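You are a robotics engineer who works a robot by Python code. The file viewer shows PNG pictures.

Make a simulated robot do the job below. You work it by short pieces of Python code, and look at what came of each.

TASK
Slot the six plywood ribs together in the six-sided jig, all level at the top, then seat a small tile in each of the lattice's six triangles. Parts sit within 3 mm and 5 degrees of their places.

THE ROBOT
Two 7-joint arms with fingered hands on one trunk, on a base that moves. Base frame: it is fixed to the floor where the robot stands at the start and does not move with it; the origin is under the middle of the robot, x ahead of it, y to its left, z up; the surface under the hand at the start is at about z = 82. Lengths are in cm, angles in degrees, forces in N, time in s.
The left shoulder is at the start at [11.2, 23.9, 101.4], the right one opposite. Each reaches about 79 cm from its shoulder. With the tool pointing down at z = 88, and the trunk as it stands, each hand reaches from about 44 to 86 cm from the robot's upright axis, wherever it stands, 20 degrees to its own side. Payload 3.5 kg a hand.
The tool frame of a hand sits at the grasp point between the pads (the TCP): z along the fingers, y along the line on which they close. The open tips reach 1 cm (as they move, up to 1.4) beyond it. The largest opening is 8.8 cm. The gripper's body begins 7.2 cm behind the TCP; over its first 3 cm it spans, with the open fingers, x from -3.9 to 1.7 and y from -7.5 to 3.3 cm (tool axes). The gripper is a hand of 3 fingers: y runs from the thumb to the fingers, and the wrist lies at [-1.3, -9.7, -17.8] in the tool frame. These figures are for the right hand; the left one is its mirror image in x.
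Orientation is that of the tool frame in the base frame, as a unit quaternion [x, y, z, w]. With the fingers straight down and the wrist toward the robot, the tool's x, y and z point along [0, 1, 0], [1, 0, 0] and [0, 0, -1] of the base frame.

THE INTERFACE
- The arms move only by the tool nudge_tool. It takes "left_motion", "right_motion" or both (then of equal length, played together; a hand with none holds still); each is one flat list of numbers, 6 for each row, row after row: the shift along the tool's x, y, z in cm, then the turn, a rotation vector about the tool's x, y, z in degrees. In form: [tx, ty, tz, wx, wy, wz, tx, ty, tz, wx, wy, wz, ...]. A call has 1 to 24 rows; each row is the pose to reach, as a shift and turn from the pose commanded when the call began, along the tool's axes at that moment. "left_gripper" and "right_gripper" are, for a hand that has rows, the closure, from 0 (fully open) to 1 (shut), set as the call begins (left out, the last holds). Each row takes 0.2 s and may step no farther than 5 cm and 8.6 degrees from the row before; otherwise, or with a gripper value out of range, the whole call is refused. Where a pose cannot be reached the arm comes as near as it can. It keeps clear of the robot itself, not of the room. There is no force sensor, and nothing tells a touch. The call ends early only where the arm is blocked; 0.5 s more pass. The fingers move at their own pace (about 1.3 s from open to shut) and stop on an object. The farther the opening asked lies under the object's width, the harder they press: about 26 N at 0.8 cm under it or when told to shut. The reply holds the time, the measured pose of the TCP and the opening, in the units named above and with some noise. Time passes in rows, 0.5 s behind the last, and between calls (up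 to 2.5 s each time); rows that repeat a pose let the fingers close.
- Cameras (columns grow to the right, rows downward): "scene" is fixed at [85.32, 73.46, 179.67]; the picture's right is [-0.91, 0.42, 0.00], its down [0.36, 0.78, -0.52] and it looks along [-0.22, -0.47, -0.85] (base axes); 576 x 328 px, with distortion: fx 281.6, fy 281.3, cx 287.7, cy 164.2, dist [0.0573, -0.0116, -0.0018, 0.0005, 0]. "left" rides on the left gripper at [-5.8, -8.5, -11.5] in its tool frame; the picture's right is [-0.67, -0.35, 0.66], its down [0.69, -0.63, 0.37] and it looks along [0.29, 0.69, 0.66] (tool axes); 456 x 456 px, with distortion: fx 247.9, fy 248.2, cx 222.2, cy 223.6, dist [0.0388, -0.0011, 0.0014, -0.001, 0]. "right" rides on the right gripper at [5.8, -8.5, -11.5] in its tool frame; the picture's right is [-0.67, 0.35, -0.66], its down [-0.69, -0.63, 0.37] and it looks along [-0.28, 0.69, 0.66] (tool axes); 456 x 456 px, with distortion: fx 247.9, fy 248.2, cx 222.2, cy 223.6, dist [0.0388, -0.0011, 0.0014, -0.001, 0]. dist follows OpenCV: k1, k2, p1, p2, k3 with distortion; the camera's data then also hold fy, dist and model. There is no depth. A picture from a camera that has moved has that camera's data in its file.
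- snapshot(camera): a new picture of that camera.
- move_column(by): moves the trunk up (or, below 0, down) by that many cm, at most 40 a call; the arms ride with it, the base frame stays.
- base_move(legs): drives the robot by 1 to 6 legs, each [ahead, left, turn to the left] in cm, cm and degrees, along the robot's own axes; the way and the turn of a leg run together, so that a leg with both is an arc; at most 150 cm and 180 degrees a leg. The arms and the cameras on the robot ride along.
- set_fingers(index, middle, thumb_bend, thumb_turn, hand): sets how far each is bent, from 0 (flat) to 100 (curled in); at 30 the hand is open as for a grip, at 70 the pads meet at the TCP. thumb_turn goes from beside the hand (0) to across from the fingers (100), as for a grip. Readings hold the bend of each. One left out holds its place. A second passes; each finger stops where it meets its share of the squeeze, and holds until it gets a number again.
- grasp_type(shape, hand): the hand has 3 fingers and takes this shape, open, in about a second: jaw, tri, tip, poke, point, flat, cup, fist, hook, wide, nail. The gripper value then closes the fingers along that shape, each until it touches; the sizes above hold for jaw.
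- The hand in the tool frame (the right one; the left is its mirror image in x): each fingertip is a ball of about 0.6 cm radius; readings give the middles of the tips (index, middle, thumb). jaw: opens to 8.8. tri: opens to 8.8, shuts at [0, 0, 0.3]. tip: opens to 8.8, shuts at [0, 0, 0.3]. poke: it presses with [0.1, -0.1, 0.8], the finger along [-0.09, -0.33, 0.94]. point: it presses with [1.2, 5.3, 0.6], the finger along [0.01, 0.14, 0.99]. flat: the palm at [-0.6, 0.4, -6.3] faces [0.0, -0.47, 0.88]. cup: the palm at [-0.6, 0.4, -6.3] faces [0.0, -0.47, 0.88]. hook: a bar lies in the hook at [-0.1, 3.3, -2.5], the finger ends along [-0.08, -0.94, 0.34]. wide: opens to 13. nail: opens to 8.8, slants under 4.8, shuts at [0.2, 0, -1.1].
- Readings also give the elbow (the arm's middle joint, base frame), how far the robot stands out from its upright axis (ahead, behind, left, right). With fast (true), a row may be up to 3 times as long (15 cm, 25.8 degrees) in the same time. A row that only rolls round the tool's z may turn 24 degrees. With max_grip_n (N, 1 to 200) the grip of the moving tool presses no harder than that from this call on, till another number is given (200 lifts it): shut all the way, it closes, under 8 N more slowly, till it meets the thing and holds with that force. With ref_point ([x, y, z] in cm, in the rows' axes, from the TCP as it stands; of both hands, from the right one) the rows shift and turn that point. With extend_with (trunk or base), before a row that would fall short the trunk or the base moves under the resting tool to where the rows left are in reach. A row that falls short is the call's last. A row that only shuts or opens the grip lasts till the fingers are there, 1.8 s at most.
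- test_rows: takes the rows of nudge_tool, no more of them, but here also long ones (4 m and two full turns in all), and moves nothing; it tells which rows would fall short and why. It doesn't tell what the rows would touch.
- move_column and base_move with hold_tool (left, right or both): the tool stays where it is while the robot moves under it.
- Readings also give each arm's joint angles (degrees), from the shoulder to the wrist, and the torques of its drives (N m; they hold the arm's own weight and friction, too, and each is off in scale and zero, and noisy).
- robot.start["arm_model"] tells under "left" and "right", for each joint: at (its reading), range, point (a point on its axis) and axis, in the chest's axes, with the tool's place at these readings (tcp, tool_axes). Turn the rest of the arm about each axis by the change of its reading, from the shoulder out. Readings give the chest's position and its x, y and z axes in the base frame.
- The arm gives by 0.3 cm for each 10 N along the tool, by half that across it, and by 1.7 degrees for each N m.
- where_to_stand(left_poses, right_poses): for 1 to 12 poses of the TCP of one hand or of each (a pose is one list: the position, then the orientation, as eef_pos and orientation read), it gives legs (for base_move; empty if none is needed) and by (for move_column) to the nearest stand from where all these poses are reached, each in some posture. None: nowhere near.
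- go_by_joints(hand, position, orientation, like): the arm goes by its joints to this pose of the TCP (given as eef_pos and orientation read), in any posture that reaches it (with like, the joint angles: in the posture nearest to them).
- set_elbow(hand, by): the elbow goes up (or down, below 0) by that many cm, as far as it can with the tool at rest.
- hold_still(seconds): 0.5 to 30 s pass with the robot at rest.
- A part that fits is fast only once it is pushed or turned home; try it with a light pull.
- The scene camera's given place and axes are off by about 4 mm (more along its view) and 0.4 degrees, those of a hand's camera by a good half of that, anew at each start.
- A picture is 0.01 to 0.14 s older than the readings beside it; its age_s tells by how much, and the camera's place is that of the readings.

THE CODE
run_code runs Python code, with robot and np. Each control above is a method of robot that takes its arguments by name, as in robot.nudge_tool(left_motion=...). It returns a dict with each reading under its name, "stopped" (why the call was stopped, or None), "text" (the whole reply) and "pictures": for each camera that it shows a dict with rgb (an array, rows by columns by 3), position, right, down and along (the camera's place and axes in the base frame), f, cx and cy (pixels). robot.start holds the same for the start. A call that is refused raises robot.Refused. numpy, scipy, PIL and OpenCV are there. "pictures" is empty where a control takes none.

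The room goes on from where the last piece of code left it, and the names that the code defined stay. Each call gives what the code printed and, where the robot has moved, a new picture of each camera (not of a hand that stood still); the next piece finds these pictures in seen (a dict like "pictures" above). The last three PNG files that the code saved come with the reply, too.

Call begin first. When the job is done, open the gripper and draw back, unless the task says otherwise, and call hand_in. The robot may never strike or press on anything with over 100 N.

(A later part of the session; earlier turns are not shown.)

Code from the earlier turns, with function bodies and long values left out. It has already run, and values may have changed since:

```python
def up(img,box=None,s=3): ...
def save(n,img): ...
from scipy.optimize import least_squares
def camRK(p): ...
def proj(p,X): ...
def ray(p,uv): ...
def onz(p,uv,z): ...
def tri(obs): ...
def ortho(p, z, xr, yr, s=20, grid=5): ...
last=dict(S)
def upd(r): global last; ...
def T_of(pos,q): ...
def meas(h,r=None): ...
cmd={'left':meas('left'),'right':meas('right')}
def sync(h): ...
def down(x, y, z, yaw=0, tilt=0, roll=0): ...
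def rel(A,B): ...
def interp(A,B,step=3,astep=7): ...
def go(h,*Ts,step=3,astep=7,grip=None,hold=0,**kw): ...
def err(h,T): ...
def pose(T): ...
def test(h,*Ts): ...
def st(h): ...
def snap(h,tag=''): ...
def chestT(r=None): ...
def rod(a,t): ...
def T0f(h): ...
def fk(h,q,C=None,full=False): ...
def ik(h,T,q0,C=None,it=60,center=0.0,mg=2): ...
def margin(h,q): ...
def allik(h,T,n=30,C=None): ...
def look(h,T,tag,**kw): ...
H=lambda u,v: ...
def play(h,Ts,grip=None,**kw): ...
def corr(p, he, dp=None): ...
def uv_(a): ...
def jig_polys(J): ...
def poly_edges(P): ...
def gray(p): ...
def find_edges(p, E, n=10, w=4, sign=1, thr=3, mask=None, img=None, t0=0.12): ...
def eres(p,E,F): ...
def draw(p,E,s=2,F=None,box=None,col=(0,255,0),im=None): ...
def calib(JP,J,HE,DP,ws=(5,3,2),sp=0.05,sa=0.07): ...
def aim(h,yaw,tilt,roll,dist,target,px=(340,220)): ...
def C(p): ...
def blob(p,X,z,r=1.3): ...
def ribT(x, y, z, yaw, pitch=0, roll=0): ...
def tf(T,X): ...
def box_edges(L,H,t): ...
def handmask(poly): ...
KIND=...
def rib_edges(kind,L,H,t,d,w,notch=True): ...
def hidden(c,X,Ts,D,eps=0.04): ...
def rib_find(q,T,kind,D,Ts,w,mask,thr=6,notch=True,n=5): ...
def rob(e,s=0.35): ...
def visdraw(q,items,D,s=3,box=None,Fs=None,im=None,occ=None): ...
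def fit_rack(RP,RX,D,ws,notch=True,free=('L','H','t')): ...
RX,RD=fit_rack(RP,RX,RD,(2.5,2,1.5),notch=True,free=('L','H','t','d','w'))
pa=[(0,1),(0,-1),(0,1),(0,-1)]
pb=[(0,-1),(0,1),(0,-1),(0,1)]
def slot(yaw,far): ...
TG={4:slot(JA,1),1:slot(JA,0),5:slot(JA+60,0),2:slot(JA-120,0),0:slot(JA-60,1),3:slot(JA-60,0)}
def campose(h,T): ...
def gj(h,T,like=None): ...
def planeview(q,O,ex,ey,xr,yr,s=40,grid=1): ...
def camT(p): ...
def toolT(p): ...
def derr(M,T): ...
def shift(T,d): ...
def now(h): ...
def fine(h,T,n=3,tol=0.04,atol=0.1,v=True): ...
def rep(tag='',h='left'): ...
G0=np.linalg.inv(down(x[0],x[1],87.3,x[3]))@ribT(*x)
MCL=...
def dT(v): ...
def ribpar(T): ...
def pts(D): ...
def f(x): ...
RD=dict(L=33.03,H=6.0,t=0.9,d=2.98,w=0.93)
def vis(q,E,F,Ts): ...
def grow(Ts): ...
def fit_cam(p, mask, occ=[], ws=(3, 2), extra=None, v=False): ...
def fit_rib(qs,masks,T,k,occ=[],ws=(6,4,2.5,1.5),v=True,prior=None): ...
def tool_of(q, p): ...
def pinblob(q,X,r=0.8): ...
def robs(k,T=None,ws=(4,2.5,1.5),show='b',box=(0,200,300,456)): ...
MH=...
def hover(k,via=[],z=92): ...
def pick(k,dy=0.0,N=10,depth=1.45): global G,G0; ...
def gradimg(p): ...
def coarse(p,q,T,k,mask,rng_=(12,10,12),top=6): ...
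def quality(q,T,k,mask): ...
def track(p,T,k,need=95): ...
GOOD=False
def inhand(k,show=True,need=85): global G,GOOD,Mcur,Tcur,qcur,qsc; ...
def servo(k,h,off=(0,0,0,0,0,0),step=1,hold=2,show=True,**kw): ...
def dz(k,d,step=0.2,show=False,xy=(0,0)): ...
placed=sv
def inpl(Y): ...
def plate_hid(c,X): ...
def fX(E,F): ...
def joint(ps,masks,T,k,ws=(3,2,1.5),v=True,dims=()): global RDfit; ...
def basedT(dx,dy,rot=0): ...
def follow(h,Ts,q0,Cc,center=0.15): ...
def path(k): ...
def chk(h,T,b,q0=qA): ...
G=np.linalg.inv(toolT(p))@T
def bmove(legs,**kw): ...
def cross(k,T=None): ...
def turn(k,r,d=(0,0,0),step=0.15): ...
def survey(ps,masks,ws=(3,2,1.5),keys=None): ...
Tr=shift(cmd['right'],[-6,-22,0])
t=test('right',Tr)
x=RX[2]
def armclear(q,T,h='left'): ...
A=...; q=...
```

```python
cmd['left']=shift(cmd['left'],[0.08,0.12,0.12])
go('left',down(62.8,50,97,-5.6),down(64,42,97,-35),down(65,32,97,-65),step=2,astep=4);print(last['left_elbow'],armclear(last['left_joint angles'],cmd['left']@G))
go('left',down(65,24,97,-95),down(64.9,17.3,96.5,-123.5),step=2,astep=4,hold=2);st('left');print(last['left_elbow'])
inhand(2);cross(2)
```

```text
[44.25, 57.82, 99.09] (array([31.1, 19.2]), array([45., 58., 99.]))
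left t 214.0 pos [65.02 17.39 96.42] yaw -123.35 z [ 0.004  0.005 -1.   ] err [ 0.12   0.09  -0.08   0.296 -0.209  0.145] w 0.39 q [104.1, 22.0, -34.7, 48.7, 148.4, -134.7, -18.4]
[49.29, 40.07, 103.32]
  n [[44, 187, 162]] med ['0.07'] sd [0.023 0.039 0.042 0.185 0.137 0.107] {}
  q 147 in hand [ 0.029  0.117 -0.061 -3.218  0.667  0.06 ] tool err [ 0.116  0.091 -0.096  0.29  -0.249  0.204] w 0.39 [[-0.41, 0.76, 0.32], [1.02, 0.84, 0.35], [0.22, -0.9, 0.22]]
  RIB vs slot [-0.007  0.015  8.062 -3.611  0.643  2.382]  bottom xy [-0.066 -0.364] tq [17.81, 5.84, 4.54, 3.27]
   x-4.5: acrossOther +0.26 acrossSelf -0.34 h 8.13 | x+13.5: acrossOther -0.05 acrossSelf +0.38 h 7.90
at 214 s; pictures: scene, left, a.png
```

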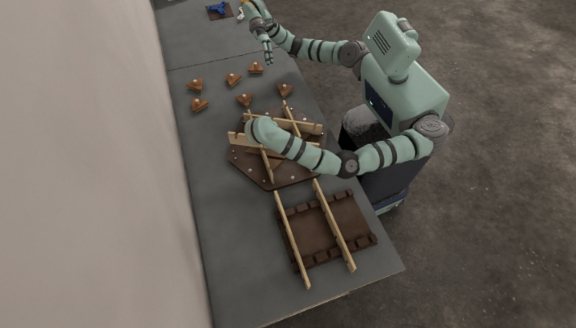

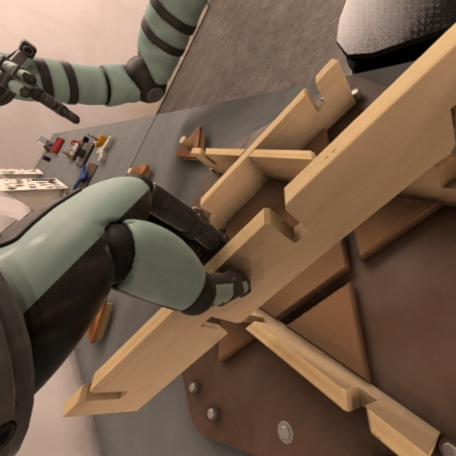

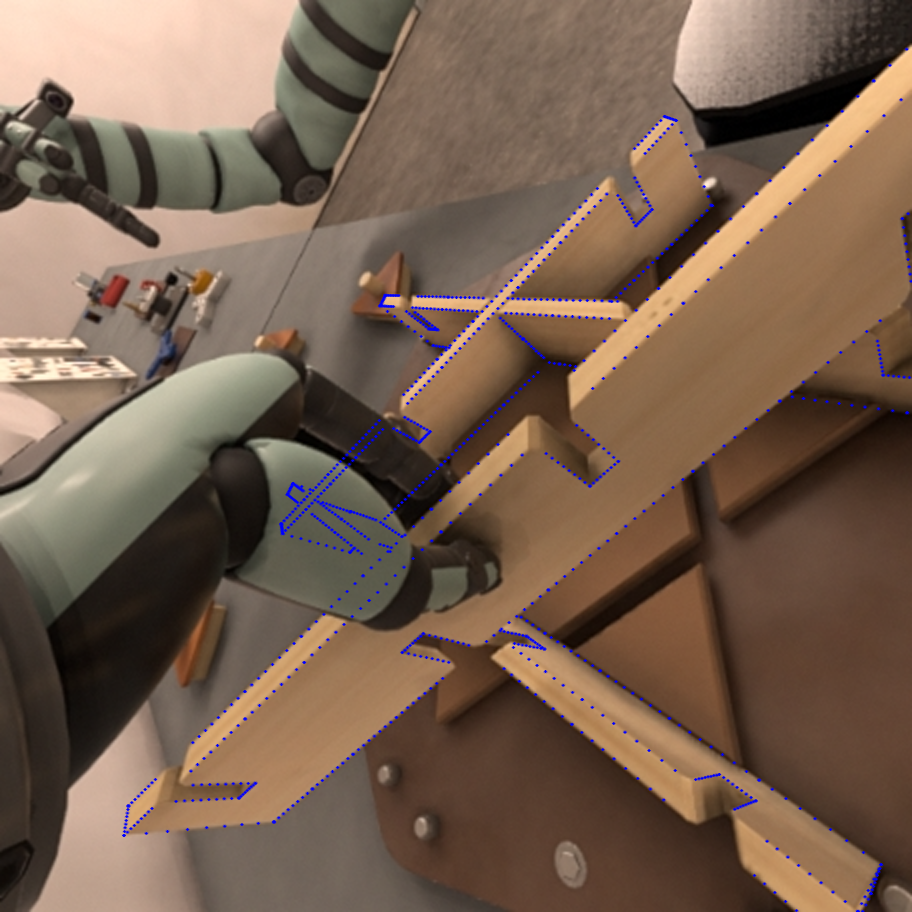

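```python
servo(2,6.8,(0,0.06,0,0,0,0),show=False);cross(2)
servo(2,6.35,(0,0.06,0,0,0,0),step=0.3,show=False);cross(2)
```

```text
n [[52, 165, 157]] med ['0.07'] sd [0.024 0.04  0.044 0.186 0.138 0.111] {}
  q 145 in hand [ 0.036  0.12  -0.059 -3.351  0.909  0.047] tool err [ 0.126  0.045  0.005  0.141  0.06  -0.177] w 0.39 [[-0.41, 0.76, 0.32], [1.02, 0.84, 0.35], [0.22, -0.9, 0.22]]
  RIB vs slot [-0.027  0.08   6.913  0.171  0.073 -0.384]  bottom xy [-0.034  0.097] tq [18.13, 5.68, 4.36, 3.52]
   x-4.5: acrossOther -0.10 acrossSelf +0.13 h 6.92 | x+13.5: acrossOther +0.01 acrossSelf -0.01 h 6.90
  n [[50, 165, 159]] med ['0.08'] sd [0.025 0.041 0.044 0.19  0.139 0.113] {}
  q 142 in hand [ 0.032  0.119 -0.059 -3.336  0.752  0.088] tool err [ 0.101  0.059  0.013  0.038  0.116 -0.011] w 0.39 [[-0.41, 0.76, 0.32], [1.02, 0.84, 0.35], [0.22, -0.9, 0.22]]
  RIB vs slot [ 0.023  0.059  6.359  0.129 -0.142  0.201]  bottom xy [0.038 0.072] tq [18.75, 5.33, 4.66, 3.08]
   x-4.5: acrossOther -0.13 acrossSelf +0.07 h 6.35 | x+13.5: acrossOther -0.11 acrossSelf +0.11 h 6.39
at 216 s; pictures: scene, left
```

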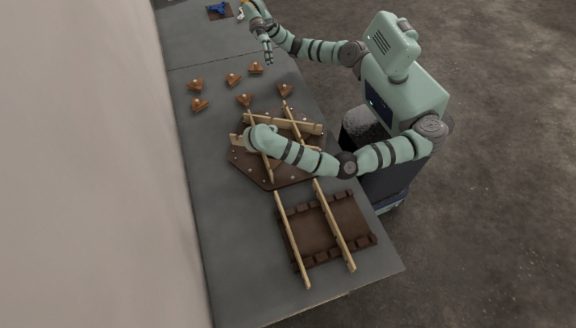

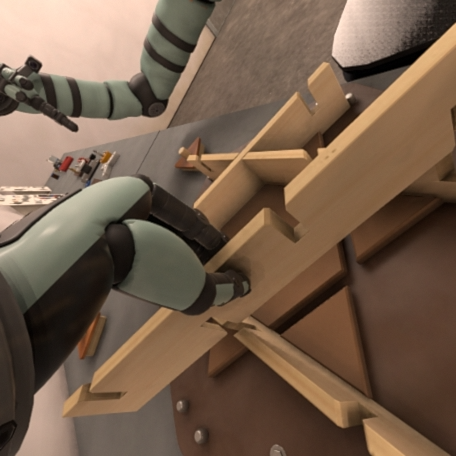

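```python
dz(2,-1.0,step=0.25,xy=(-0.07,-0.04));cross(2)
assert abs(rel(TG[2],Tcur)[2]-5.36)<0.2 and abs(rel(TG[2],Tcur)[4])<1
dz(2,-1.8,step=0.3);cross(2)
```

```text
n [[42, 172, 164]] med ['0.08'] sd [0.021 0.025 0.028 0.146 0.1   0.076] {}
  q 154 in hand [ 0.032  0.13  -0.072 -3.404  1.012  0.137] tool err [ 0.152  0.136 -0.046 -0.02   0.133  0.004] w 0.39 [[-0.41, 0.76, 0.32], [1.02, 0.84, 0.35], [0.22, -0.9, 0.22]]
  RIB vs slot [-0.042 -0.063  5.287  0.119  0.136  0.273]  bottom xy [-0.057 -0.051] tq [18.18, 4.74, 4.6, 3.39]
   x-4.5: acrossOther +0.02 acrossSelf -0.06 h 5.30 | x+13.5: acrossOther +0.02 acrossSelf +0.00 h 5.25
  n [[25, 178, 156]] med ['0.07'] sd [0.022 0.04  0.042 0.187 0.137 0.112] {}
  q 142 in hand [ 0.027  0.124 -0.066 -3.383  0.55   0.074] tool err [ 0.146  0.1    0.017  0.014  0.17  -0.035] w 0.39 [[-0.41, 0.76, 0.32], [1.02, 0.84, 0.35], [0.22, -0.9, 0.22]]
  RIB vs slot [-0.065 -0.035  3.556  0.134 -0.373  0.158]  bottom xy [-0.026 -0.021] tq [18.2, 4.54, 4.67, 3.18]
   x-4.5: acrossOther -0.03 acrossSelf -0.02 h 3.53 | x+13.5: acrossOther -0.01 acrossSelf +0.00 h 3.64
at 219 s; pictures: scene, left
```

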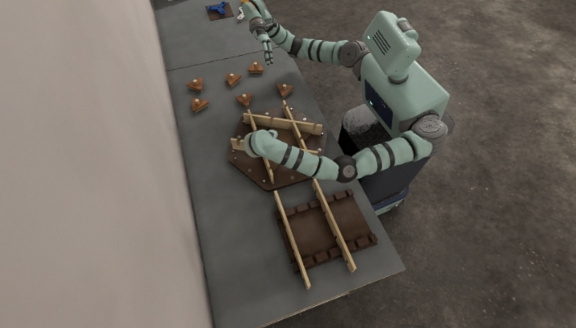

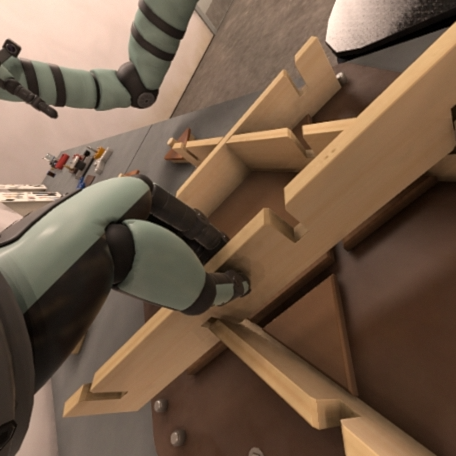

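```python
def sink(k,hs,xy=(0,0),lag=0.2,pit=1.3):
    for h in hs:
        d0=rel(TG[k],Tcur);dz(k,h-d0[2],step=0.15,xy=xy);xy=(0,0);cross(k);d=rel(TG[k],Tcur)
        if d[2]-h>lag or abs(d[4])>pit or not GOOD: print('HALT');return False
    return True
sink(2,[2.8,2.1,1.3,0.7],xy=(0.03,0.04))
```

```text
n [[21, 174, 158]] med ['0.06'] sd [0.02  0.038 0.04  0.186 0.134 0.112] {}
  q 151 in hand [ 0.035  0.143 -0.071 -4.115  0.665 -0.214] tool err [ 0.11   0.064  0.06  -0.069  0.141 -0.003] w 0.39 [[-0.41, 0.76, 0.32], [1.02, 0.84, 0.35], [0.22, -0.9, 0.22]]
  RIB vs slot [-0.016  0.072  2.839 -0.545 -0.178 -0.101]  bottom xy [0.002 0.015] tq [18.31, 4.2, 4.64, 3.32]
   x-4.5: acrossOther -0.08 acrossSelf +0.07 h 2.83 | x+13.5: acrossOther -0.02 acrossSelf +0.01 h 2.88
  n [[24, 169, 156]] med ['0.07'] sd [0.021 0.041 0.042 0.192 0.141 0.116] {}
  q 151 in hand [ 0.044  0.115 -0.059 -3.517  0.976 -0.2  ] tool err [ 0.157  0.105  0.042 -0.018  0.132 -0.073] w 0.39 [[-0.41, 0.76, 0.32], [1.02, 0.84, 0.35], [0.22, -0.9, 0.22]]
  RIB vs slot [-0.022 -0.016  2.092  0.005  0.111 -0.143]  bottom xy [-0.034 -0.015] tq [18.5, 4.65, 4.54, 3.53]
   x-4.5: acrossOther -0.03 acrossSelf +0.01 h 2.10 | x+13.5: acrossOther +0.03 acrossSelf -0.05 h 2.07
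  n [[12, 159, 153]] med ['0.05'] sd [0.019 0.042 0.041 0.184 0.141 0.115] {}
  q 145 in hand [ 0.075  0.126 -0.068 -3.865  1.998 -0.324] tool err [ 0.043  0.058  0.056 -0.053  0.026 -0.096] w 0.39 [[-0.41, 0.76, 0.32], [1.02, 0.84, 0.35], [0.22, -0.9, 0.22]]
  RIB vs slot [ 0.076  0.101  1.306 -0.376  1.242 -0.261]  bottom xy [-0.054  0.062] tq [17.77, 4.91, 4.57, 3.36]
   x-4.5: acrossOther -0.06 acrossSelf +0.12 h 1.41 | x+13.5: acrossOther +0.02 acrossSelf +0.01 h 1.02
  n [[12, 142, 143]] med ['0.05'] sd [0.021 0.057 0.048 0.189 0.136 0.114] {}
  q 145 in hand [ 0.049  0.127 -0.072 -3.696  1.251 -0.174] tool err [ 0.02  -0.087 -0.144 -0.03   0.187 -0.037] w 0.39 [[-0.41, 0.76, 0.32], [1.02, 0.84, 0.35], [0.22, -0.9, 0.22]]
  RIB vs slot [-0.019  0.231  0.496 -0.132  0.347 -0.073]  bottom xy [-0.055  0.217] tq [18.43, 5.01, 4.52, 3.8]
   x-4.5: acrossOther -0.13 acrossSelf +0.25 h 0.52 | x+13.5: acrossOther -0.08 acrossSelf +0.20 h 0.41
at 225 s; pictures: scene, left
```

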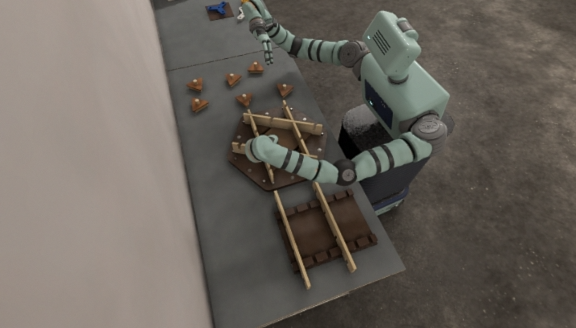

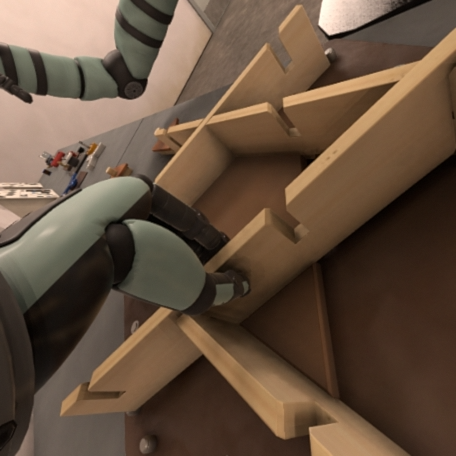

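```python
dz(2,-0.5,step=0.15);cross(2)
dz(2,-0.28,step=0.1,show=True);cross(2)
```

```text
n [[12, 136, 141]] med ['0.06'] sd [0.021 0.06  0.05  0.197 0.142 0.119] {}
  q 135 in hand [ 0.043  0.123 -0.071 -3.471  0.972 -0.116] tool err [ 0.065 -0.104 -0.079 -0.083  0.194 -0.028] w 0.39 [[-0.41, 0.76, 0.32], [1.02, 0.84, 0.35], [0.22, -0.9, 0.22]]
  RIB vs slot [-0.07   0.214  0.062  0.14   0.092 -0.014]  bottom xy [-0.08   0.228] tq [17.83, 4.34, 4.62, 3.54]
   x-4.5: acrossOther -0.11 acrossSelf +0.24 h 0.07 | x+13.5: acrossOther -0.07 acrossSelf +0.21 h 0.04
  n [[12, 135, 137]] med ['0.05'] sd [0.021 0.057 0.047 0.194 0.138 0.116] {}
  q 136 in hand [ 0.043  0.133 -0.042 -3.848  0.728 -0.149] tool err [ 0.026 -0.076  0.025 -0.118  0.132 -0.006] w 0.39 [[-0.41, 0.76, 0.32], [1.02, 0.84, 0.35], [0.22, -0.9, 0.22]]
  RIB vs slot [-0.021  0.223 -0.085 -0.245 -0.081 -0.034]  bottom xy [-0.013  0.197] tq [17.44, 3.94, 3.97, 3.17]
   x-4.5: acrossOther -0.15 acrossSelf +0.23 h -0.09 | x+13.5: acrossOther -0.11 acrossSelf +0.20 h -0.07
at 227 s; pictures: scene, left, a.png
```

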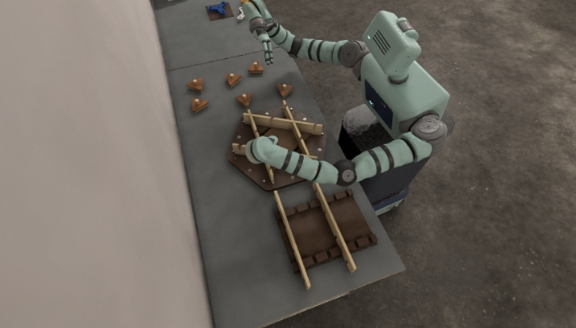

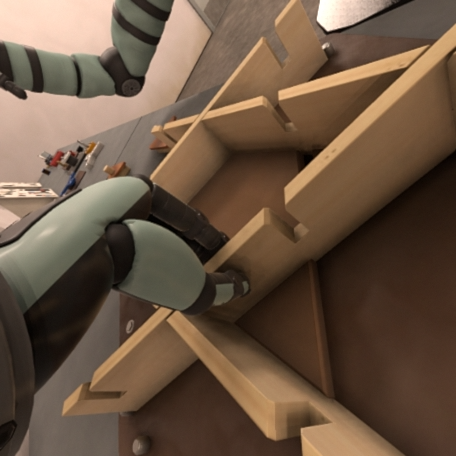

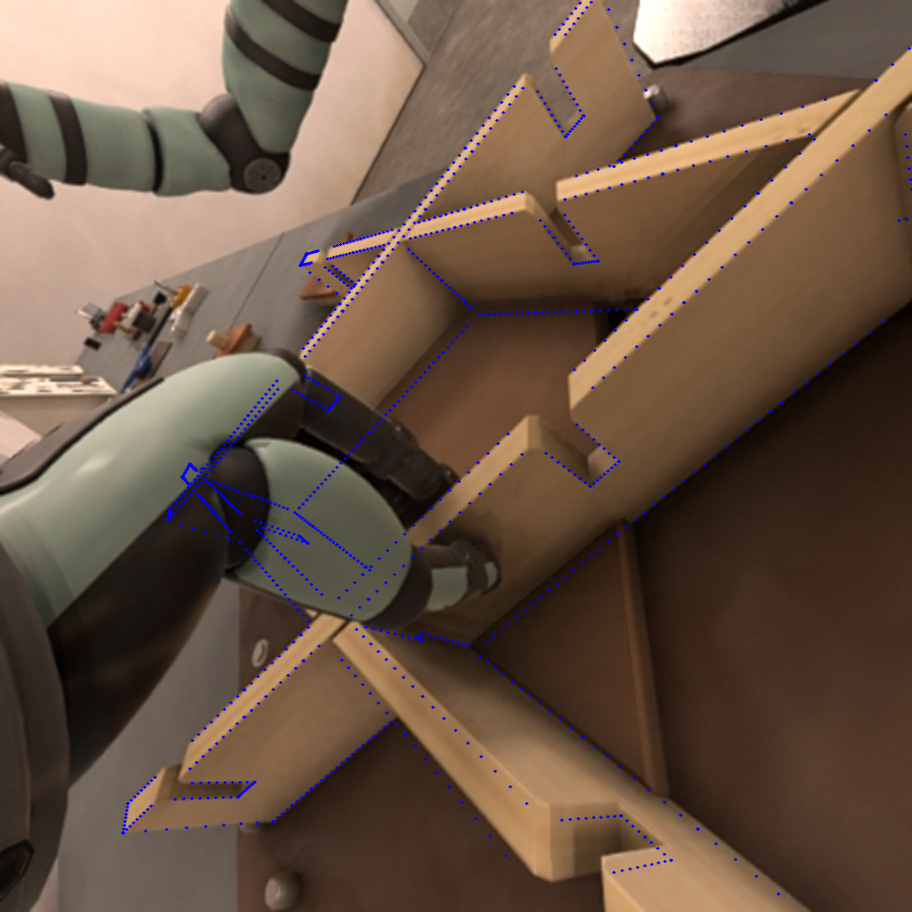

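```python
go('left',shift(cmd['left'],[0,0,0.12]))
go('left',cmd['left'],grip=0.72,hold=3)
go('left',shift(cmd['left'],[0,0,5]),step=1)
placed[2]=TG[2].copy()
L=[down(66,21,99,-100),down(67,24,102,-70,5),down(63,25,103,-45,10),down(57,22,102,-25,10)]
t=test('left',*L);print(t[:200]);assert 'every row' in t
ps=[look('left',TT,'B2') for TT in L]
qs=survey(ps,[MH]*4,ws=(4,3,2,1.5))
save('b.png',np.vstack([np.hstack([p['rgb'] for p in ps[:2]]),np.hstack([p['rgb'] for p in ps[2:]])]))
save('a.png',visdraw(qs[1],[(TT,KIND[j]) for j,TT in placed.items()],RD,3,(150,0,456,456)))
```

```text
every row is in reach
left fingertips at the last pose, as now bent (base frame): [[58.4, 20.8, 101.2], [59.0, 22.1, 101.3], [55.3, 22.8, 102.0]]
left t 232.3 pos [65.99 20.93 98.93] yaw -100.10 z [ 0.002 -0.    -1.   ] err [-0.01  -0.07  -0.07  -0.01  -0.114 -0.098] w 2.3 q [99.3, 31.7, -31.4, 64.5, 137.4, -122.3, -2.1]
left t 234.1 pos [ 66.96  24.04 102.04] yaw -69.82 z [-0.027  0.082 -0.996] err [-0.04   0.04   0.04   0.037 -0.184  0.161] w 2.3 q [102.3, 40.7, -37.2, 74.3, 126.4, -114.0, 23.7]
left t 235.6 pos [ 63.02  25.01 102.94] yaw -45.17 z [-0.123  0.121 -0.985] err [ 0.02   0.01  -0.06  -0.094  0.054 -0.149] w 2.31 q [107.7, 49.5, -47.5, 89.3, 125.7, -113.3, 57.2]
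left t 236.9 pos [ 57.06  22.01 101.97] yaw -24.72 z [-0.154  0.079 -0.985] err [ 0.06   0.01  -0.03   0.337 -0.189  0.209] w 2.31 q [115.2, 51.6, -57.6, 105.1, 124.4, -113.0, 92.9]
[[58, 318], [49, 353], [53, 415], [61, 354]]
[[ 0.106  0.156  0.019  0.02  -0.029  0.053]
 [-0.072  0.048  0.109 -0.025 -0.002 -0.036]
 [-0.129 -0.001  0.052 -0.06   0.009 -0.019]
 [ 0.006 -0.006  0.124 -0.003 -0.001 -0.045]]
4 [ 0.005 -0.047  0.045  0.491 -0.131 -0.171]
1 [ 0.008 -0.059  0.076 -0.034 -0.027 -0.071]
5 [-0.088 -0.021  0.07  -0.125  0.004 -0.067]
2 [ 0.048  0.025  0.063 -0.085 -0.026 -0.026]
at 237 s; pictures: scene, left, b.png, a.png
```

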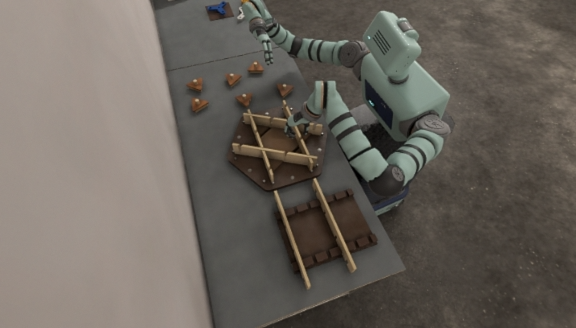

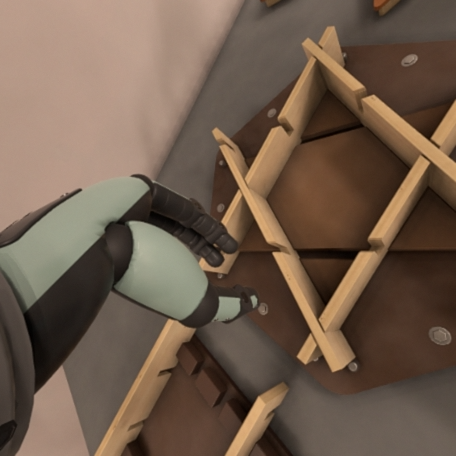

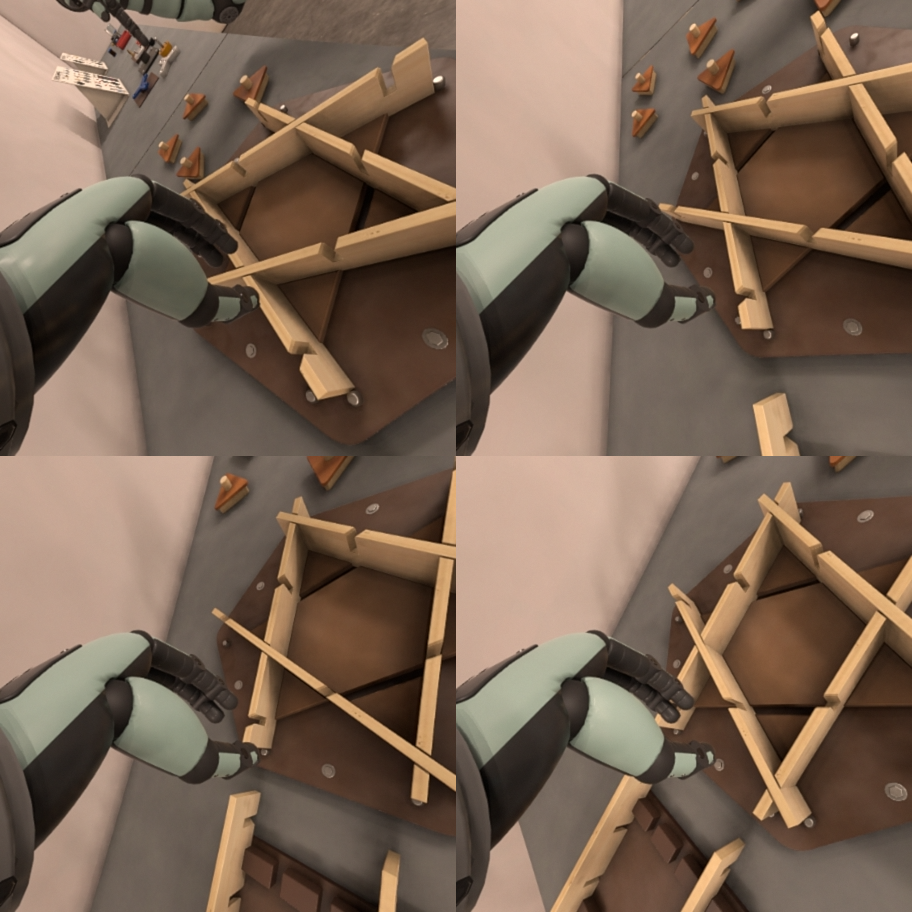

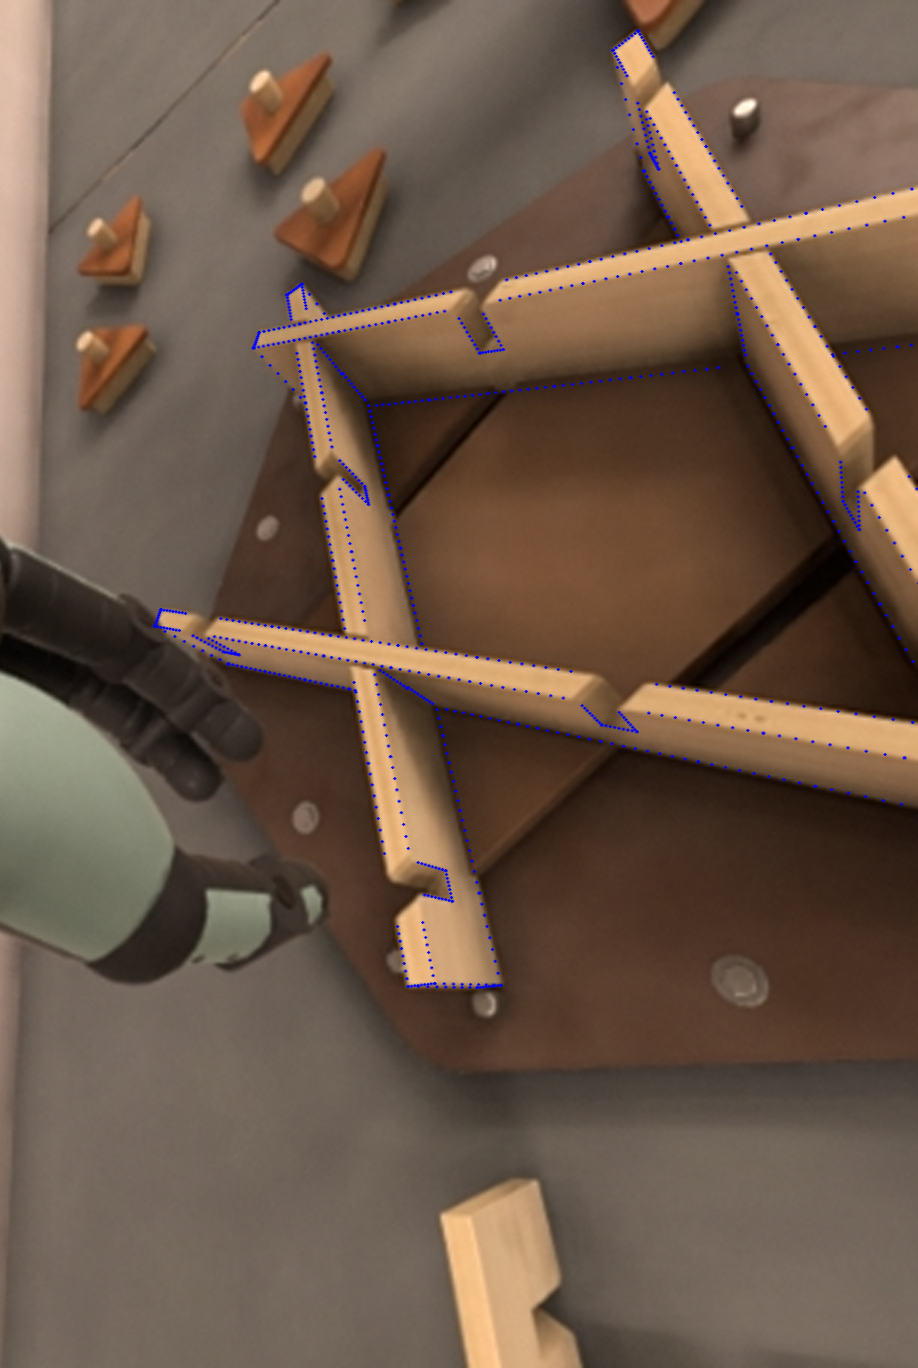

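```python
for k in placed:
    d=rel(TG[k],placed[k]);placed[k]=TG[k]@dT(np.array([d[0]*0.7,d[1]*0.7,0.03,0,0,d[5]*0.5]))
x=RX[0]
print(test('left',down(x[0],x[1],96,-5.6),down(x[0],x[1],87,-5.6),down(x[0],x[1],97,-5.6),down(66,25,97,-45),down(63.6,3.9,96,-65.6),down(63.6,3.9,88,-65.6)))
hover(0,[down(65,38,100,-10)])
```

```text
every row is in reach
left fingertips at the last pose, as now bent (base frame): [[64.0, 2.1, 87.6], [65.2, 2.6, 87.7], [62.9, 5.6, 87.7]]
left t 240.8 pos [72.73 49.05 91.82] yaw -5.43 z [ 0.001 -0.001 -1.   ] err [ 0.039  0.035 -0.18  -0.085 -0.077  0.055] w 2.31 q [81.2, 72.5, -43.6, 90.2, 95.4, -86.3, 56.1]
  rib [72.705 49.141 88.878 -5.619 -0.065  0.519] n 161 med 0.18
rack [72.691 49.015 88.75  -5.485  0.     0.   ] tool [ 0.081  0.056 -0.07  -0.067 -0.174  0.006]
at 241 s; pictures: scene, left, a.png
```

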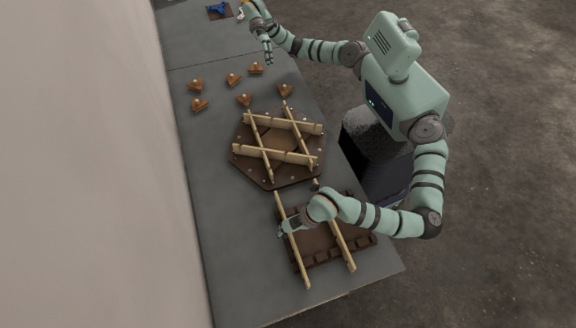

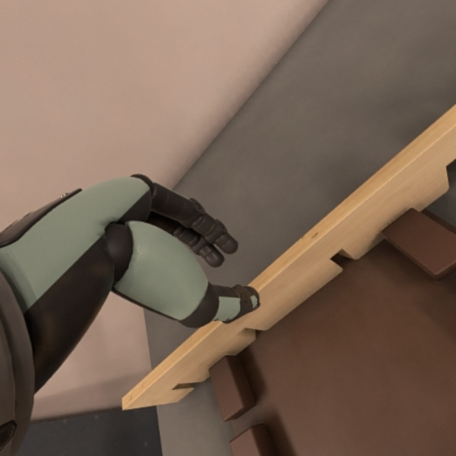

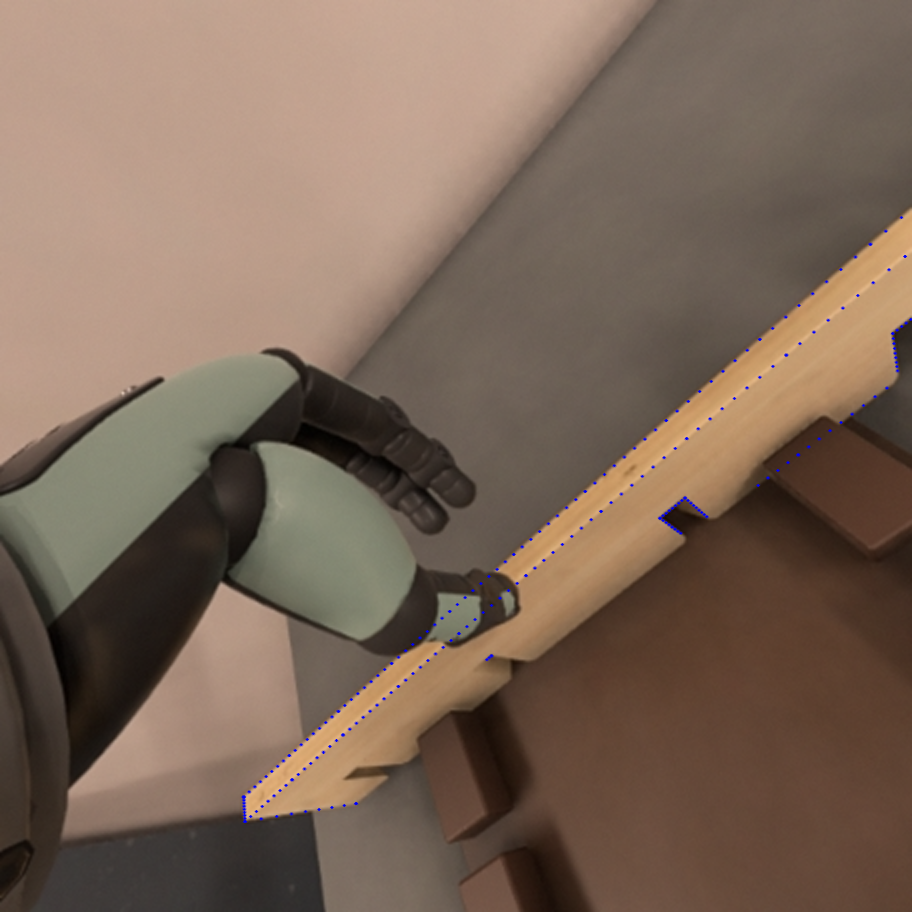

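```python
pick(0)
def slantcheck(k):
    p=now('left');gray(p);T=toolT(p)@G;keep=KIND[k]
    for nm,kk in(('near type',pa),('far type',pb)):
        KIND[k]=kk;T2=fit_rib([C(p)],[MCL],T,k,ws=(4,2.5,1.5),v=False);n0=len(rib_edges([(0,0)]*4,**RD))
        F=rib_find(C(p),T2,kk,RD,[T2],3,MCL,thr=4);F=F[F[:,0]>=n0];print(nm,quality(C(p),T2,k,MCL),len(F),np.median(np.abs(eres(C(p),tf(T2,rib_edges(kk,**RD)),F))))
    KIND[k]=keep
slantcheck(0)
```

```text
down cam [ 0.024  0.006  0.07  -0.074 -0.115 -0.046] | eef [-0.1    0.115 -0.02 ] w 2.31 tq [12.77, 8.38, 7.38, 1.29, -0.12, 0.25, 0.08]
closed cam [ 0.136  0.037  0.002 -0.079 -0.129 -0.034] | eef [ 0.15   0.155 -0.12 ] w 0.08 tq [12.9, 8.25, 7.41, 1.1, -0.14, 0.23, 0.06]
[[-0.46, 0.79, 0.38], [0.91, 0.77, 0.3], [0.08, -0.85, 0.27]]
lifted cam [-0.096 -0.095 -0.079 -0.072 -0.059 -0.053] | eef [-0.03  -0.175 -0.06 ] w 0.08 tq [13.89, 7.17, 7.44, 0.8, -0.12, 0.26, 0.08]
[[-0.46, 0.79, 0.38], [0.91, 0.77, 0.3], [0.08, -0.85, 0.27]]
  rib [72.743 48.894 96.711 -6.603 -0.201 -1.435] n 165 med 0.18
in hand [ 0.013  0.052  0.04  -1.503 -0.122 -1.067]
near type 108 22 1.247579094114577
far type 129 51 0.19218263816861061
at 247 s; pictures: scene, left, a.png
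```

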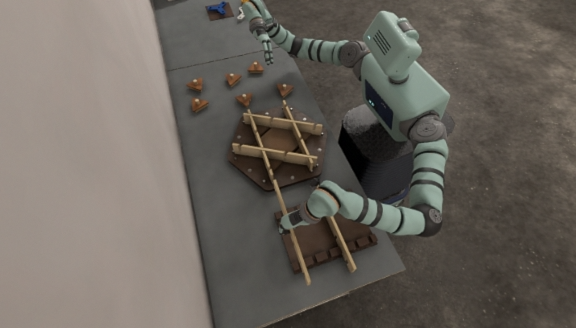

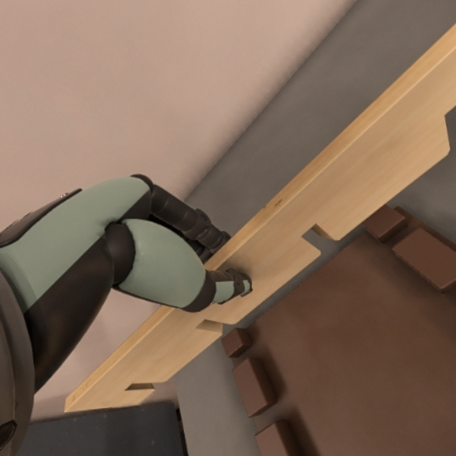

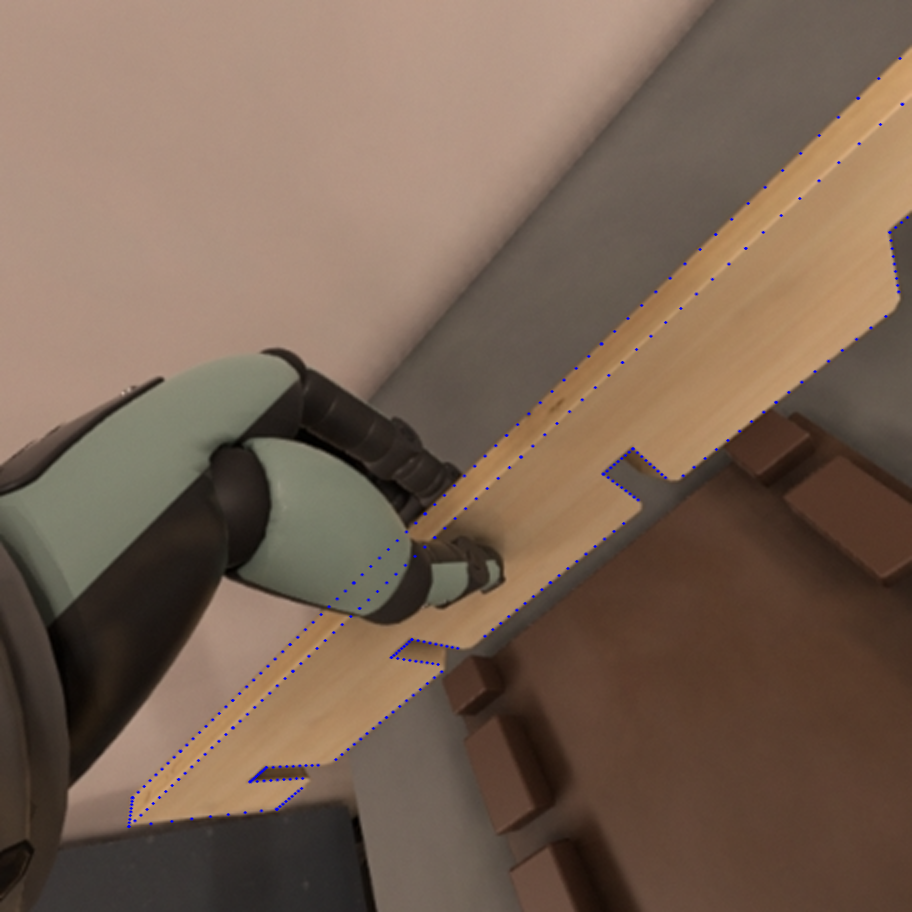

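```python
go('left',down(72,48,97,-5.6),down(66,25,97,-45),down(63.6,3.9,96.5,-65),step=2,astep=4,hold=2);st('left');print(last['left_elbow'])
inhand(0,show=False);cross(0)
servo(0,6.8,(0,0.05,0,0,0,0),show=False);cross(0)
servo(0,6.35,(0,0.05,0,0,0,0),step=0.3);cross(0)
```

```text
left t 253.2 pos [63.58  3.92 96.34] yaw -64.93 z [-0.003  0.003 -1.   ] err [-0.02   0.02  -0.16   0.199  0.162  0.07 ] w 0.04 q [107.3, 18.9, -49.5, 69.1, 103.2, -89.9, 32.2]
[48.68, 37.7, 104.38]
  n [[37, 110, 154]] med ['0.16'] sd [0.024 0.027 0.031 0.178 0.124 0.085] {}
  q 118 in hand [-0.002  0.029  0.065 -0.732 -0.368 -1.548] tool err [-0.082  0.073 -0.021  0.115 -0.003  0.051] w 0.04 [[-0.46, 0.79, 0.38], [0.91, 0.77, 0.3], [0.08, -0.85, 0.27]]
  RIB vs slot [ 0.039 -0.085  8.264 -0.833 -0.323 -0.876]  bottom xy [ 0.072 -0.172] tq [16.87, 4.56, 6.54, 1.69]
   x-4.5: acrossOther -0.08 acrossSelf -0.04 h 8.24 | x+13.5: acrossOther -0.20 acrossSelf -0.31 h 8.34 | x+4.5: acrossOther +0.08 acrossSelf -0.15 h 8.29 | x-13.5: acrossOther +0.06 acrossSelf +0.10 h 8.19
  n [[33, 105, 150]] med ['0.20'] sd [0.025 0.029 0.033 0.192 0.124 0.085] {}
  q 122 in hand [-0.006  0.039  0.055 -0.766 -0.267 -1.517] tool err [-0.027  0.06   0.035  0.157 -0.029 -0.025] w 0.04 [[-0.46, 0.79, 0.38], [0.91, 0.77, 0.3], [0.08, -0.85, 0.27]]
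  RIB vs slot [-0.049  0.094  6.849 -0.063  0.144 -0.046]  bottom xy [-0.064  0.087] tq [16.4, 5.25, 6.74, 2.03]
   x-4.5: acrossOther +0.14 acrossSelf +0.11 h 6.86 | x+13.5: acrossOther +0.14 acrossSelf +0.10 h 6.82 | x+4.5: acrossOther +0.03 acrossSelf +0.13 h 6.84 | x-13.5: acrossOther -0.03 acrossSelf +0.12 h 6.88
  n [[33, 104, 152]] med ['0.19'] sd [0.023 0.029 0.032 0.192 0.121 0.084] {}
  q 123 in hand [-0.006  0.046  0.046 -0.811 -0.303 -1.471] tool err [ 0.02   0.048  0.048  0.34  -0.039 -0.055] w 0.04 [[-0.46, 0.79, 0.38], [0.91, 0.77, 0.3], [0.08, -0.85, 0.27]]
  RIB vs slot [-0.036  0.093  6.354 -0.207  0.047  0.016]  bottom xy [-0.04   0.071] tq [16.88, 4.56, 6.73, 1.53]
   x-4.5: acrossOther +0.11 acrossSelf +0.10 h 6.36 | x+13.5: acrossOther +0.12 acrossSelf +0.10 h 6.34 | x+4.5: acrossOther +0.02 acrossSelf +0.13 h 6.35 | x-13.5: acrossOther -0.02 acrossSelf +0.10 h 6.36
at 256 s; pictures: scene, left, a.png
```

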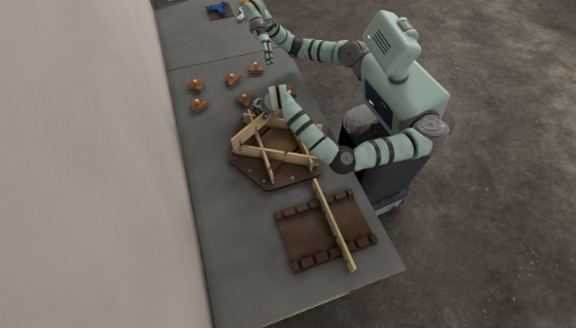

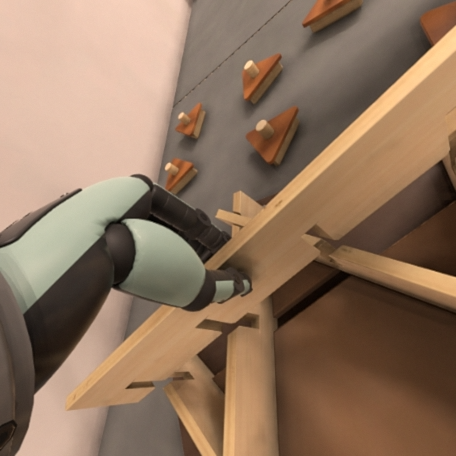

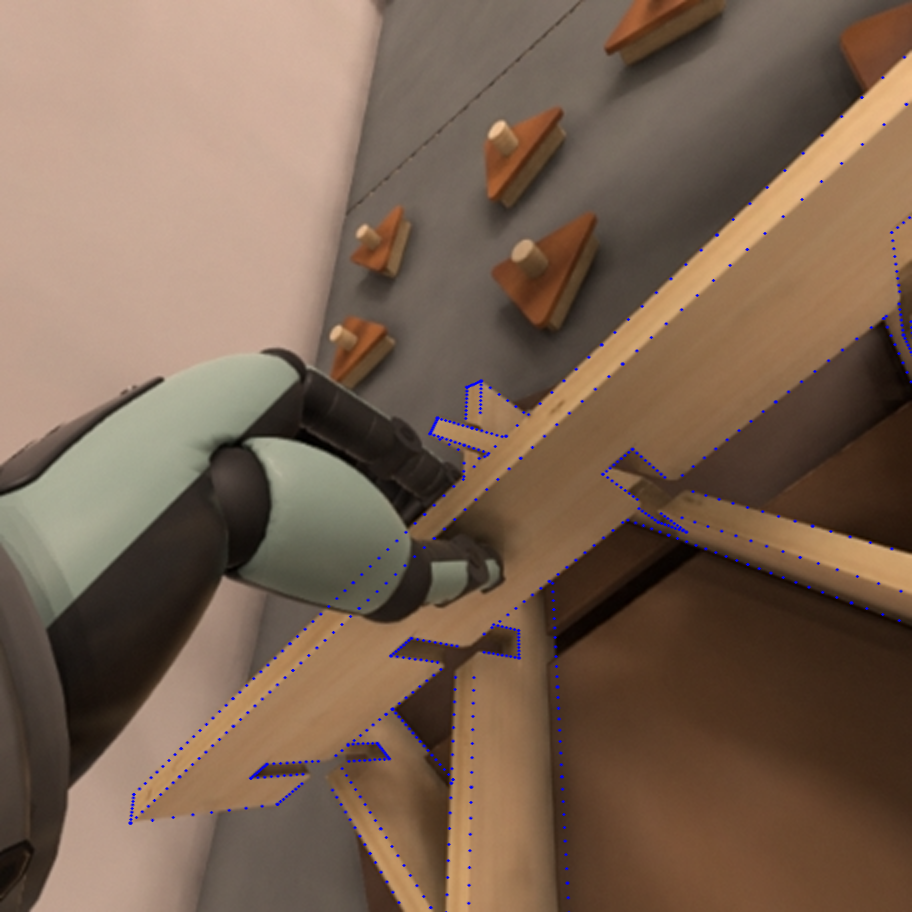

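```python
dz(0,-1.0,step=0.25,xy=(0.02,-0.08));cross(0)
assert abs(rel(TG[0],Tcur)[2]-5.36)<0.2 and abs(rel(TG[0],Tcur)[4])<1
dz(0,-1.8,step=0.3);cross(0)
```

```text
n [[34, 100, 152]] med ['0.14'] sd [0.021 0.023 0.026 0.176 0.112 0.073] {}
  q 131 in hand [-0.015  0.029  0.061 -0.055  0.233 -2.048] tool err [ 0.006  0.129  0.084  0.22  -0.093 -0.05 ] w 0.06 [[-0.46, 0.79, 0.38], [1.05, 0.77, 0.32], [0.09, -0.94, 0.35]]
  RIB vs slot [-0.045 -0.087  5.404  0.672  0.597 -0.554]  bottom xy [-0.107 -0.017] tq [16.55, 4.17, 6.69, 1.65]
   x-4.5: acrossOther +0.15 acrossSelf +0.01 h 5.45 | x+13.5: acrossOther +0.07 acrossSelf -0.16 h 5.26 | x+4.5: acrossOther +0.14 acrossSelf -0.05 h 5.36 | x-13.5: acrossOther -0.06 acrossSelf +0.10 h 5.55
  n [[18, 87, 131]] med ['0.16'] sd [0.029 0.03  0.033 0.197 0.138 0.102] {}
  q 105 in hand [ 0.106 -0.063  0.17   0.046  0.341 -1.828] tool err [-0.037  0.109  0.107  0.303 -0.009 -0.04 ] w 0.06 [[-0.46, 0.79, 0.38], [1.05, 0.77, 0.32], [0.09, -0.94, 0.35]]
  RIB vs slot [ 0.125 -0.174  3.735  0.662  0.662 -0.324]  bottom xy [ 0.056 -0.105] tq [16.47, 4.72, 6.81, 2.26]
   x-4.5: acrossOther -0.05 acrossSelf -0.10 h 3.79 | x+13.5: acrossOther -0.09 acrossSelf -0.20 h 3.58 | x+4.5: acrossOther +0.03 acrossSelf -0.12 h 3.68 | x-13.5: acrossOther +0.01 acrossSelf -0.05 h 3.89
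at 259 s; pictures: scene, left
```

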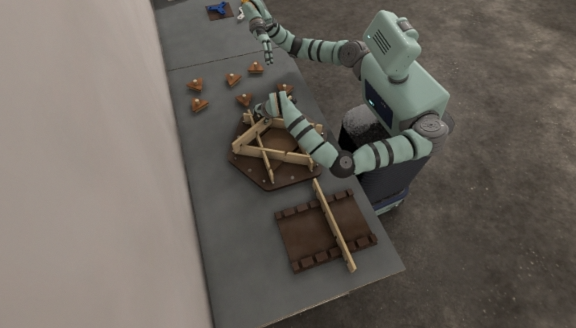

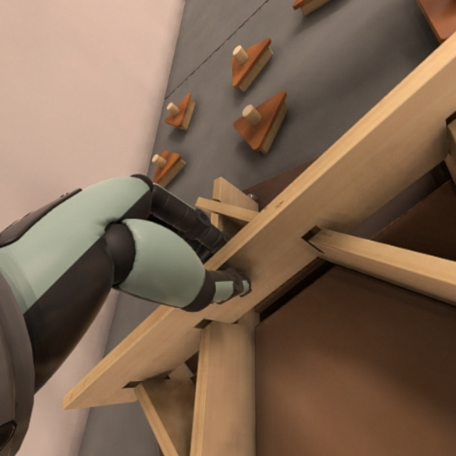

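```python
turn(0,(0,-0.3,0.3),(0,0.07,-0.3))
dz(0,-0.6,step=0.12);cross(0)
```

```text
n [[18, 94, 131]] med ['0.17'] sd [0.026 0.049 0.054 0.252 0.178 0.144] {}
  q 106 in hand [ 0.103 -0.011  0.147 -1.192  0.258 -2.269] tool err [-0.005  0.102  0.086  0.059 -0.051  0.149] w 0.06 [[-0.46, 0.79, 0.38], [1.05, 0.77, 0.32], [0.09, -0.94, 0.35]]
  RIB vs slot [ 0.085 -0.039  3.392 -0.335  0.203 -0.273]  bottom xy [ 0.063 -0.074] tq [16.63, 3.77, 7.0, 1.8]
   x-4.5: acrossOther -0.04 acrossSelf -0.02 h 3.41 | x+13.5: acrossOther -0.07 acrossSelf -0.10 h 3.34 | x+4.5: acrossOther +0.01 acrossSelf -0.03 h 3.38 | x-13.5: acrossOther +0.03 acrossSelf +0.03 h 3.44
  n [[15, 83, 107]] med ['0.09'] sd [0.038 0.057 0.064 0.288 0.199 0.161] {}
  q 94 in hand [ 1.342 -0.177  0.275 -0.618  0.538 -1.916] tool err [-0.006  0.07   0.123  0.037 -0.033  0.088] w 0.13 [[-0.46, 0.79, 0.38], [1.05, 0.77, 0.32], [0.09, -0.94, 0.35]]
  RIB vs slot [ 1.342 -0.136  2.956  0.246  0.465  0.021]  bottom xy [ 1.293 -0.11 ] tq [17.03, 3.69, 6.63, 1.82]
   x-4.5: acrossOther -1.14 acrossSelf -0.11 h 2.99 | x+13.5: acrossOther -1.12 acrossSelf -0.10 h 2.85 | x+4.5: acrossOther -1.05 acrossSelf -0.08 h 2.92 | x-13.5: acrossOther +1.04 acrossSelf -0.11 h 3.07
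at 261 s; pictures: scene, left
```

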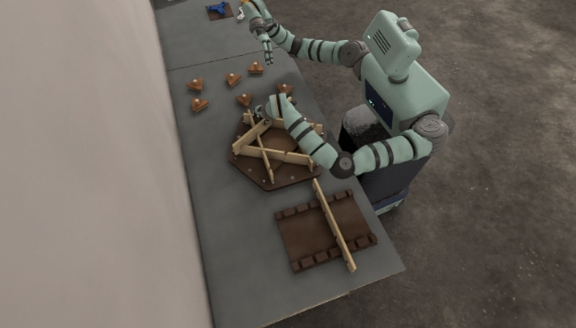

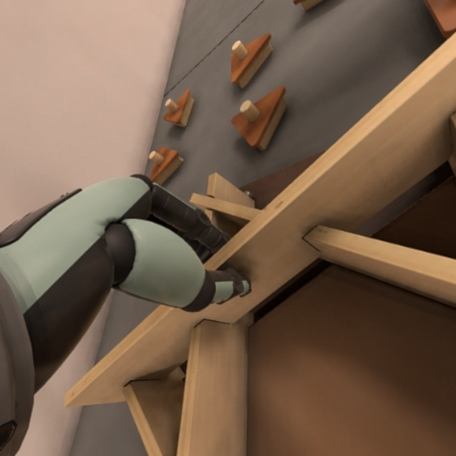

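```python
PIV=np.array([0,0,-1.7])
def deep(k,Gref,show=False):
    global G,Tcur,Mcur,qcur,GOOD
    p=now('left');gray(p);q=C(p);M=toolT(p);E0=rib_edges(KIND[k],**RD);occ=list(placed.values());pv=tf(Gref,PIV)
    Gx=G.copy();Gx[:3,3]+=pv-tf(Gx,PIV)
    for w in(5,3,2,1.5):
        T=M@Gx;F=rib_find(q,T,KIND[k],RD,[T]+occ,w,MCL,thr=3);F=F[~plate_hid(q['position'],fX(tf(T,E0),F))]
        def f(x):
            Gn=Gx@dT(x);d=tf(Gn,PIV)-pv
            return np.r_[0.5*rob(eres(q,tf(M@Gn,E0),F),max(.35,w/4)),d/np.array([.015,.015,.03]),x[3:]/3]
        Gx=Gx@dT(least_squares(f,np.zeros(6)).x)
    G=Gx;ql=quality(q,M@G,k,MCL);GOOD=ql>60
    qcur=fit_cam(p,MCL,[M@G],ws=(2.5,1.5));Mcur=tool_of(qcur,p);Tcur=Mcur@G
    print('  q',ql,'in hand',rel(G0,G),'tool err',derr(Mcur,cmd['left'])[:3],'eef',err('left',cmd['left'])[:3],'w',last['left_width'])
    print('  RIB vs slot',rel(TG[k],Tcur),'tq',last['left_joint torques'][:4]);cross(k)
    if show: save('a.png',visdraw(qcur,[(Tcur,KIND[k])]+[(TT,KIND[j]) for j,TT in placed.items()],RD,2))
Gref=G0@dT(np.array([-0.015,0.029,0.061,-0.055,0.233,-2.048]));G=Gref.copy()
deep(0,Gref,True)
```

```text
q 90 in hand [-0.021  0.064  0.053 -1.288  0.156 -2.221] tool err [0.025 0.035 0.063] eef [ 0.099 -0.005 -0.019] w 0.13
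  RIB vs slot [-0.043  0.107  2.676 -0.42   0.045 -0.305] tq [17.03, 3.69, 6.63, 1.82]
   x-4.5: acrossOther +0.12 acrossSelf +0.13 h 2.68 | x+13.5: acrossOther +0.09 acrossSelf +0.03 h 2.67 | x+4.5: acrossOther +0.04 acrossSelf +0.11 h 2.67 | x-13.5: acrossOther +0.01 acrossSelf +0.18 h 2.69
at 261 s; pictures: a.png
```

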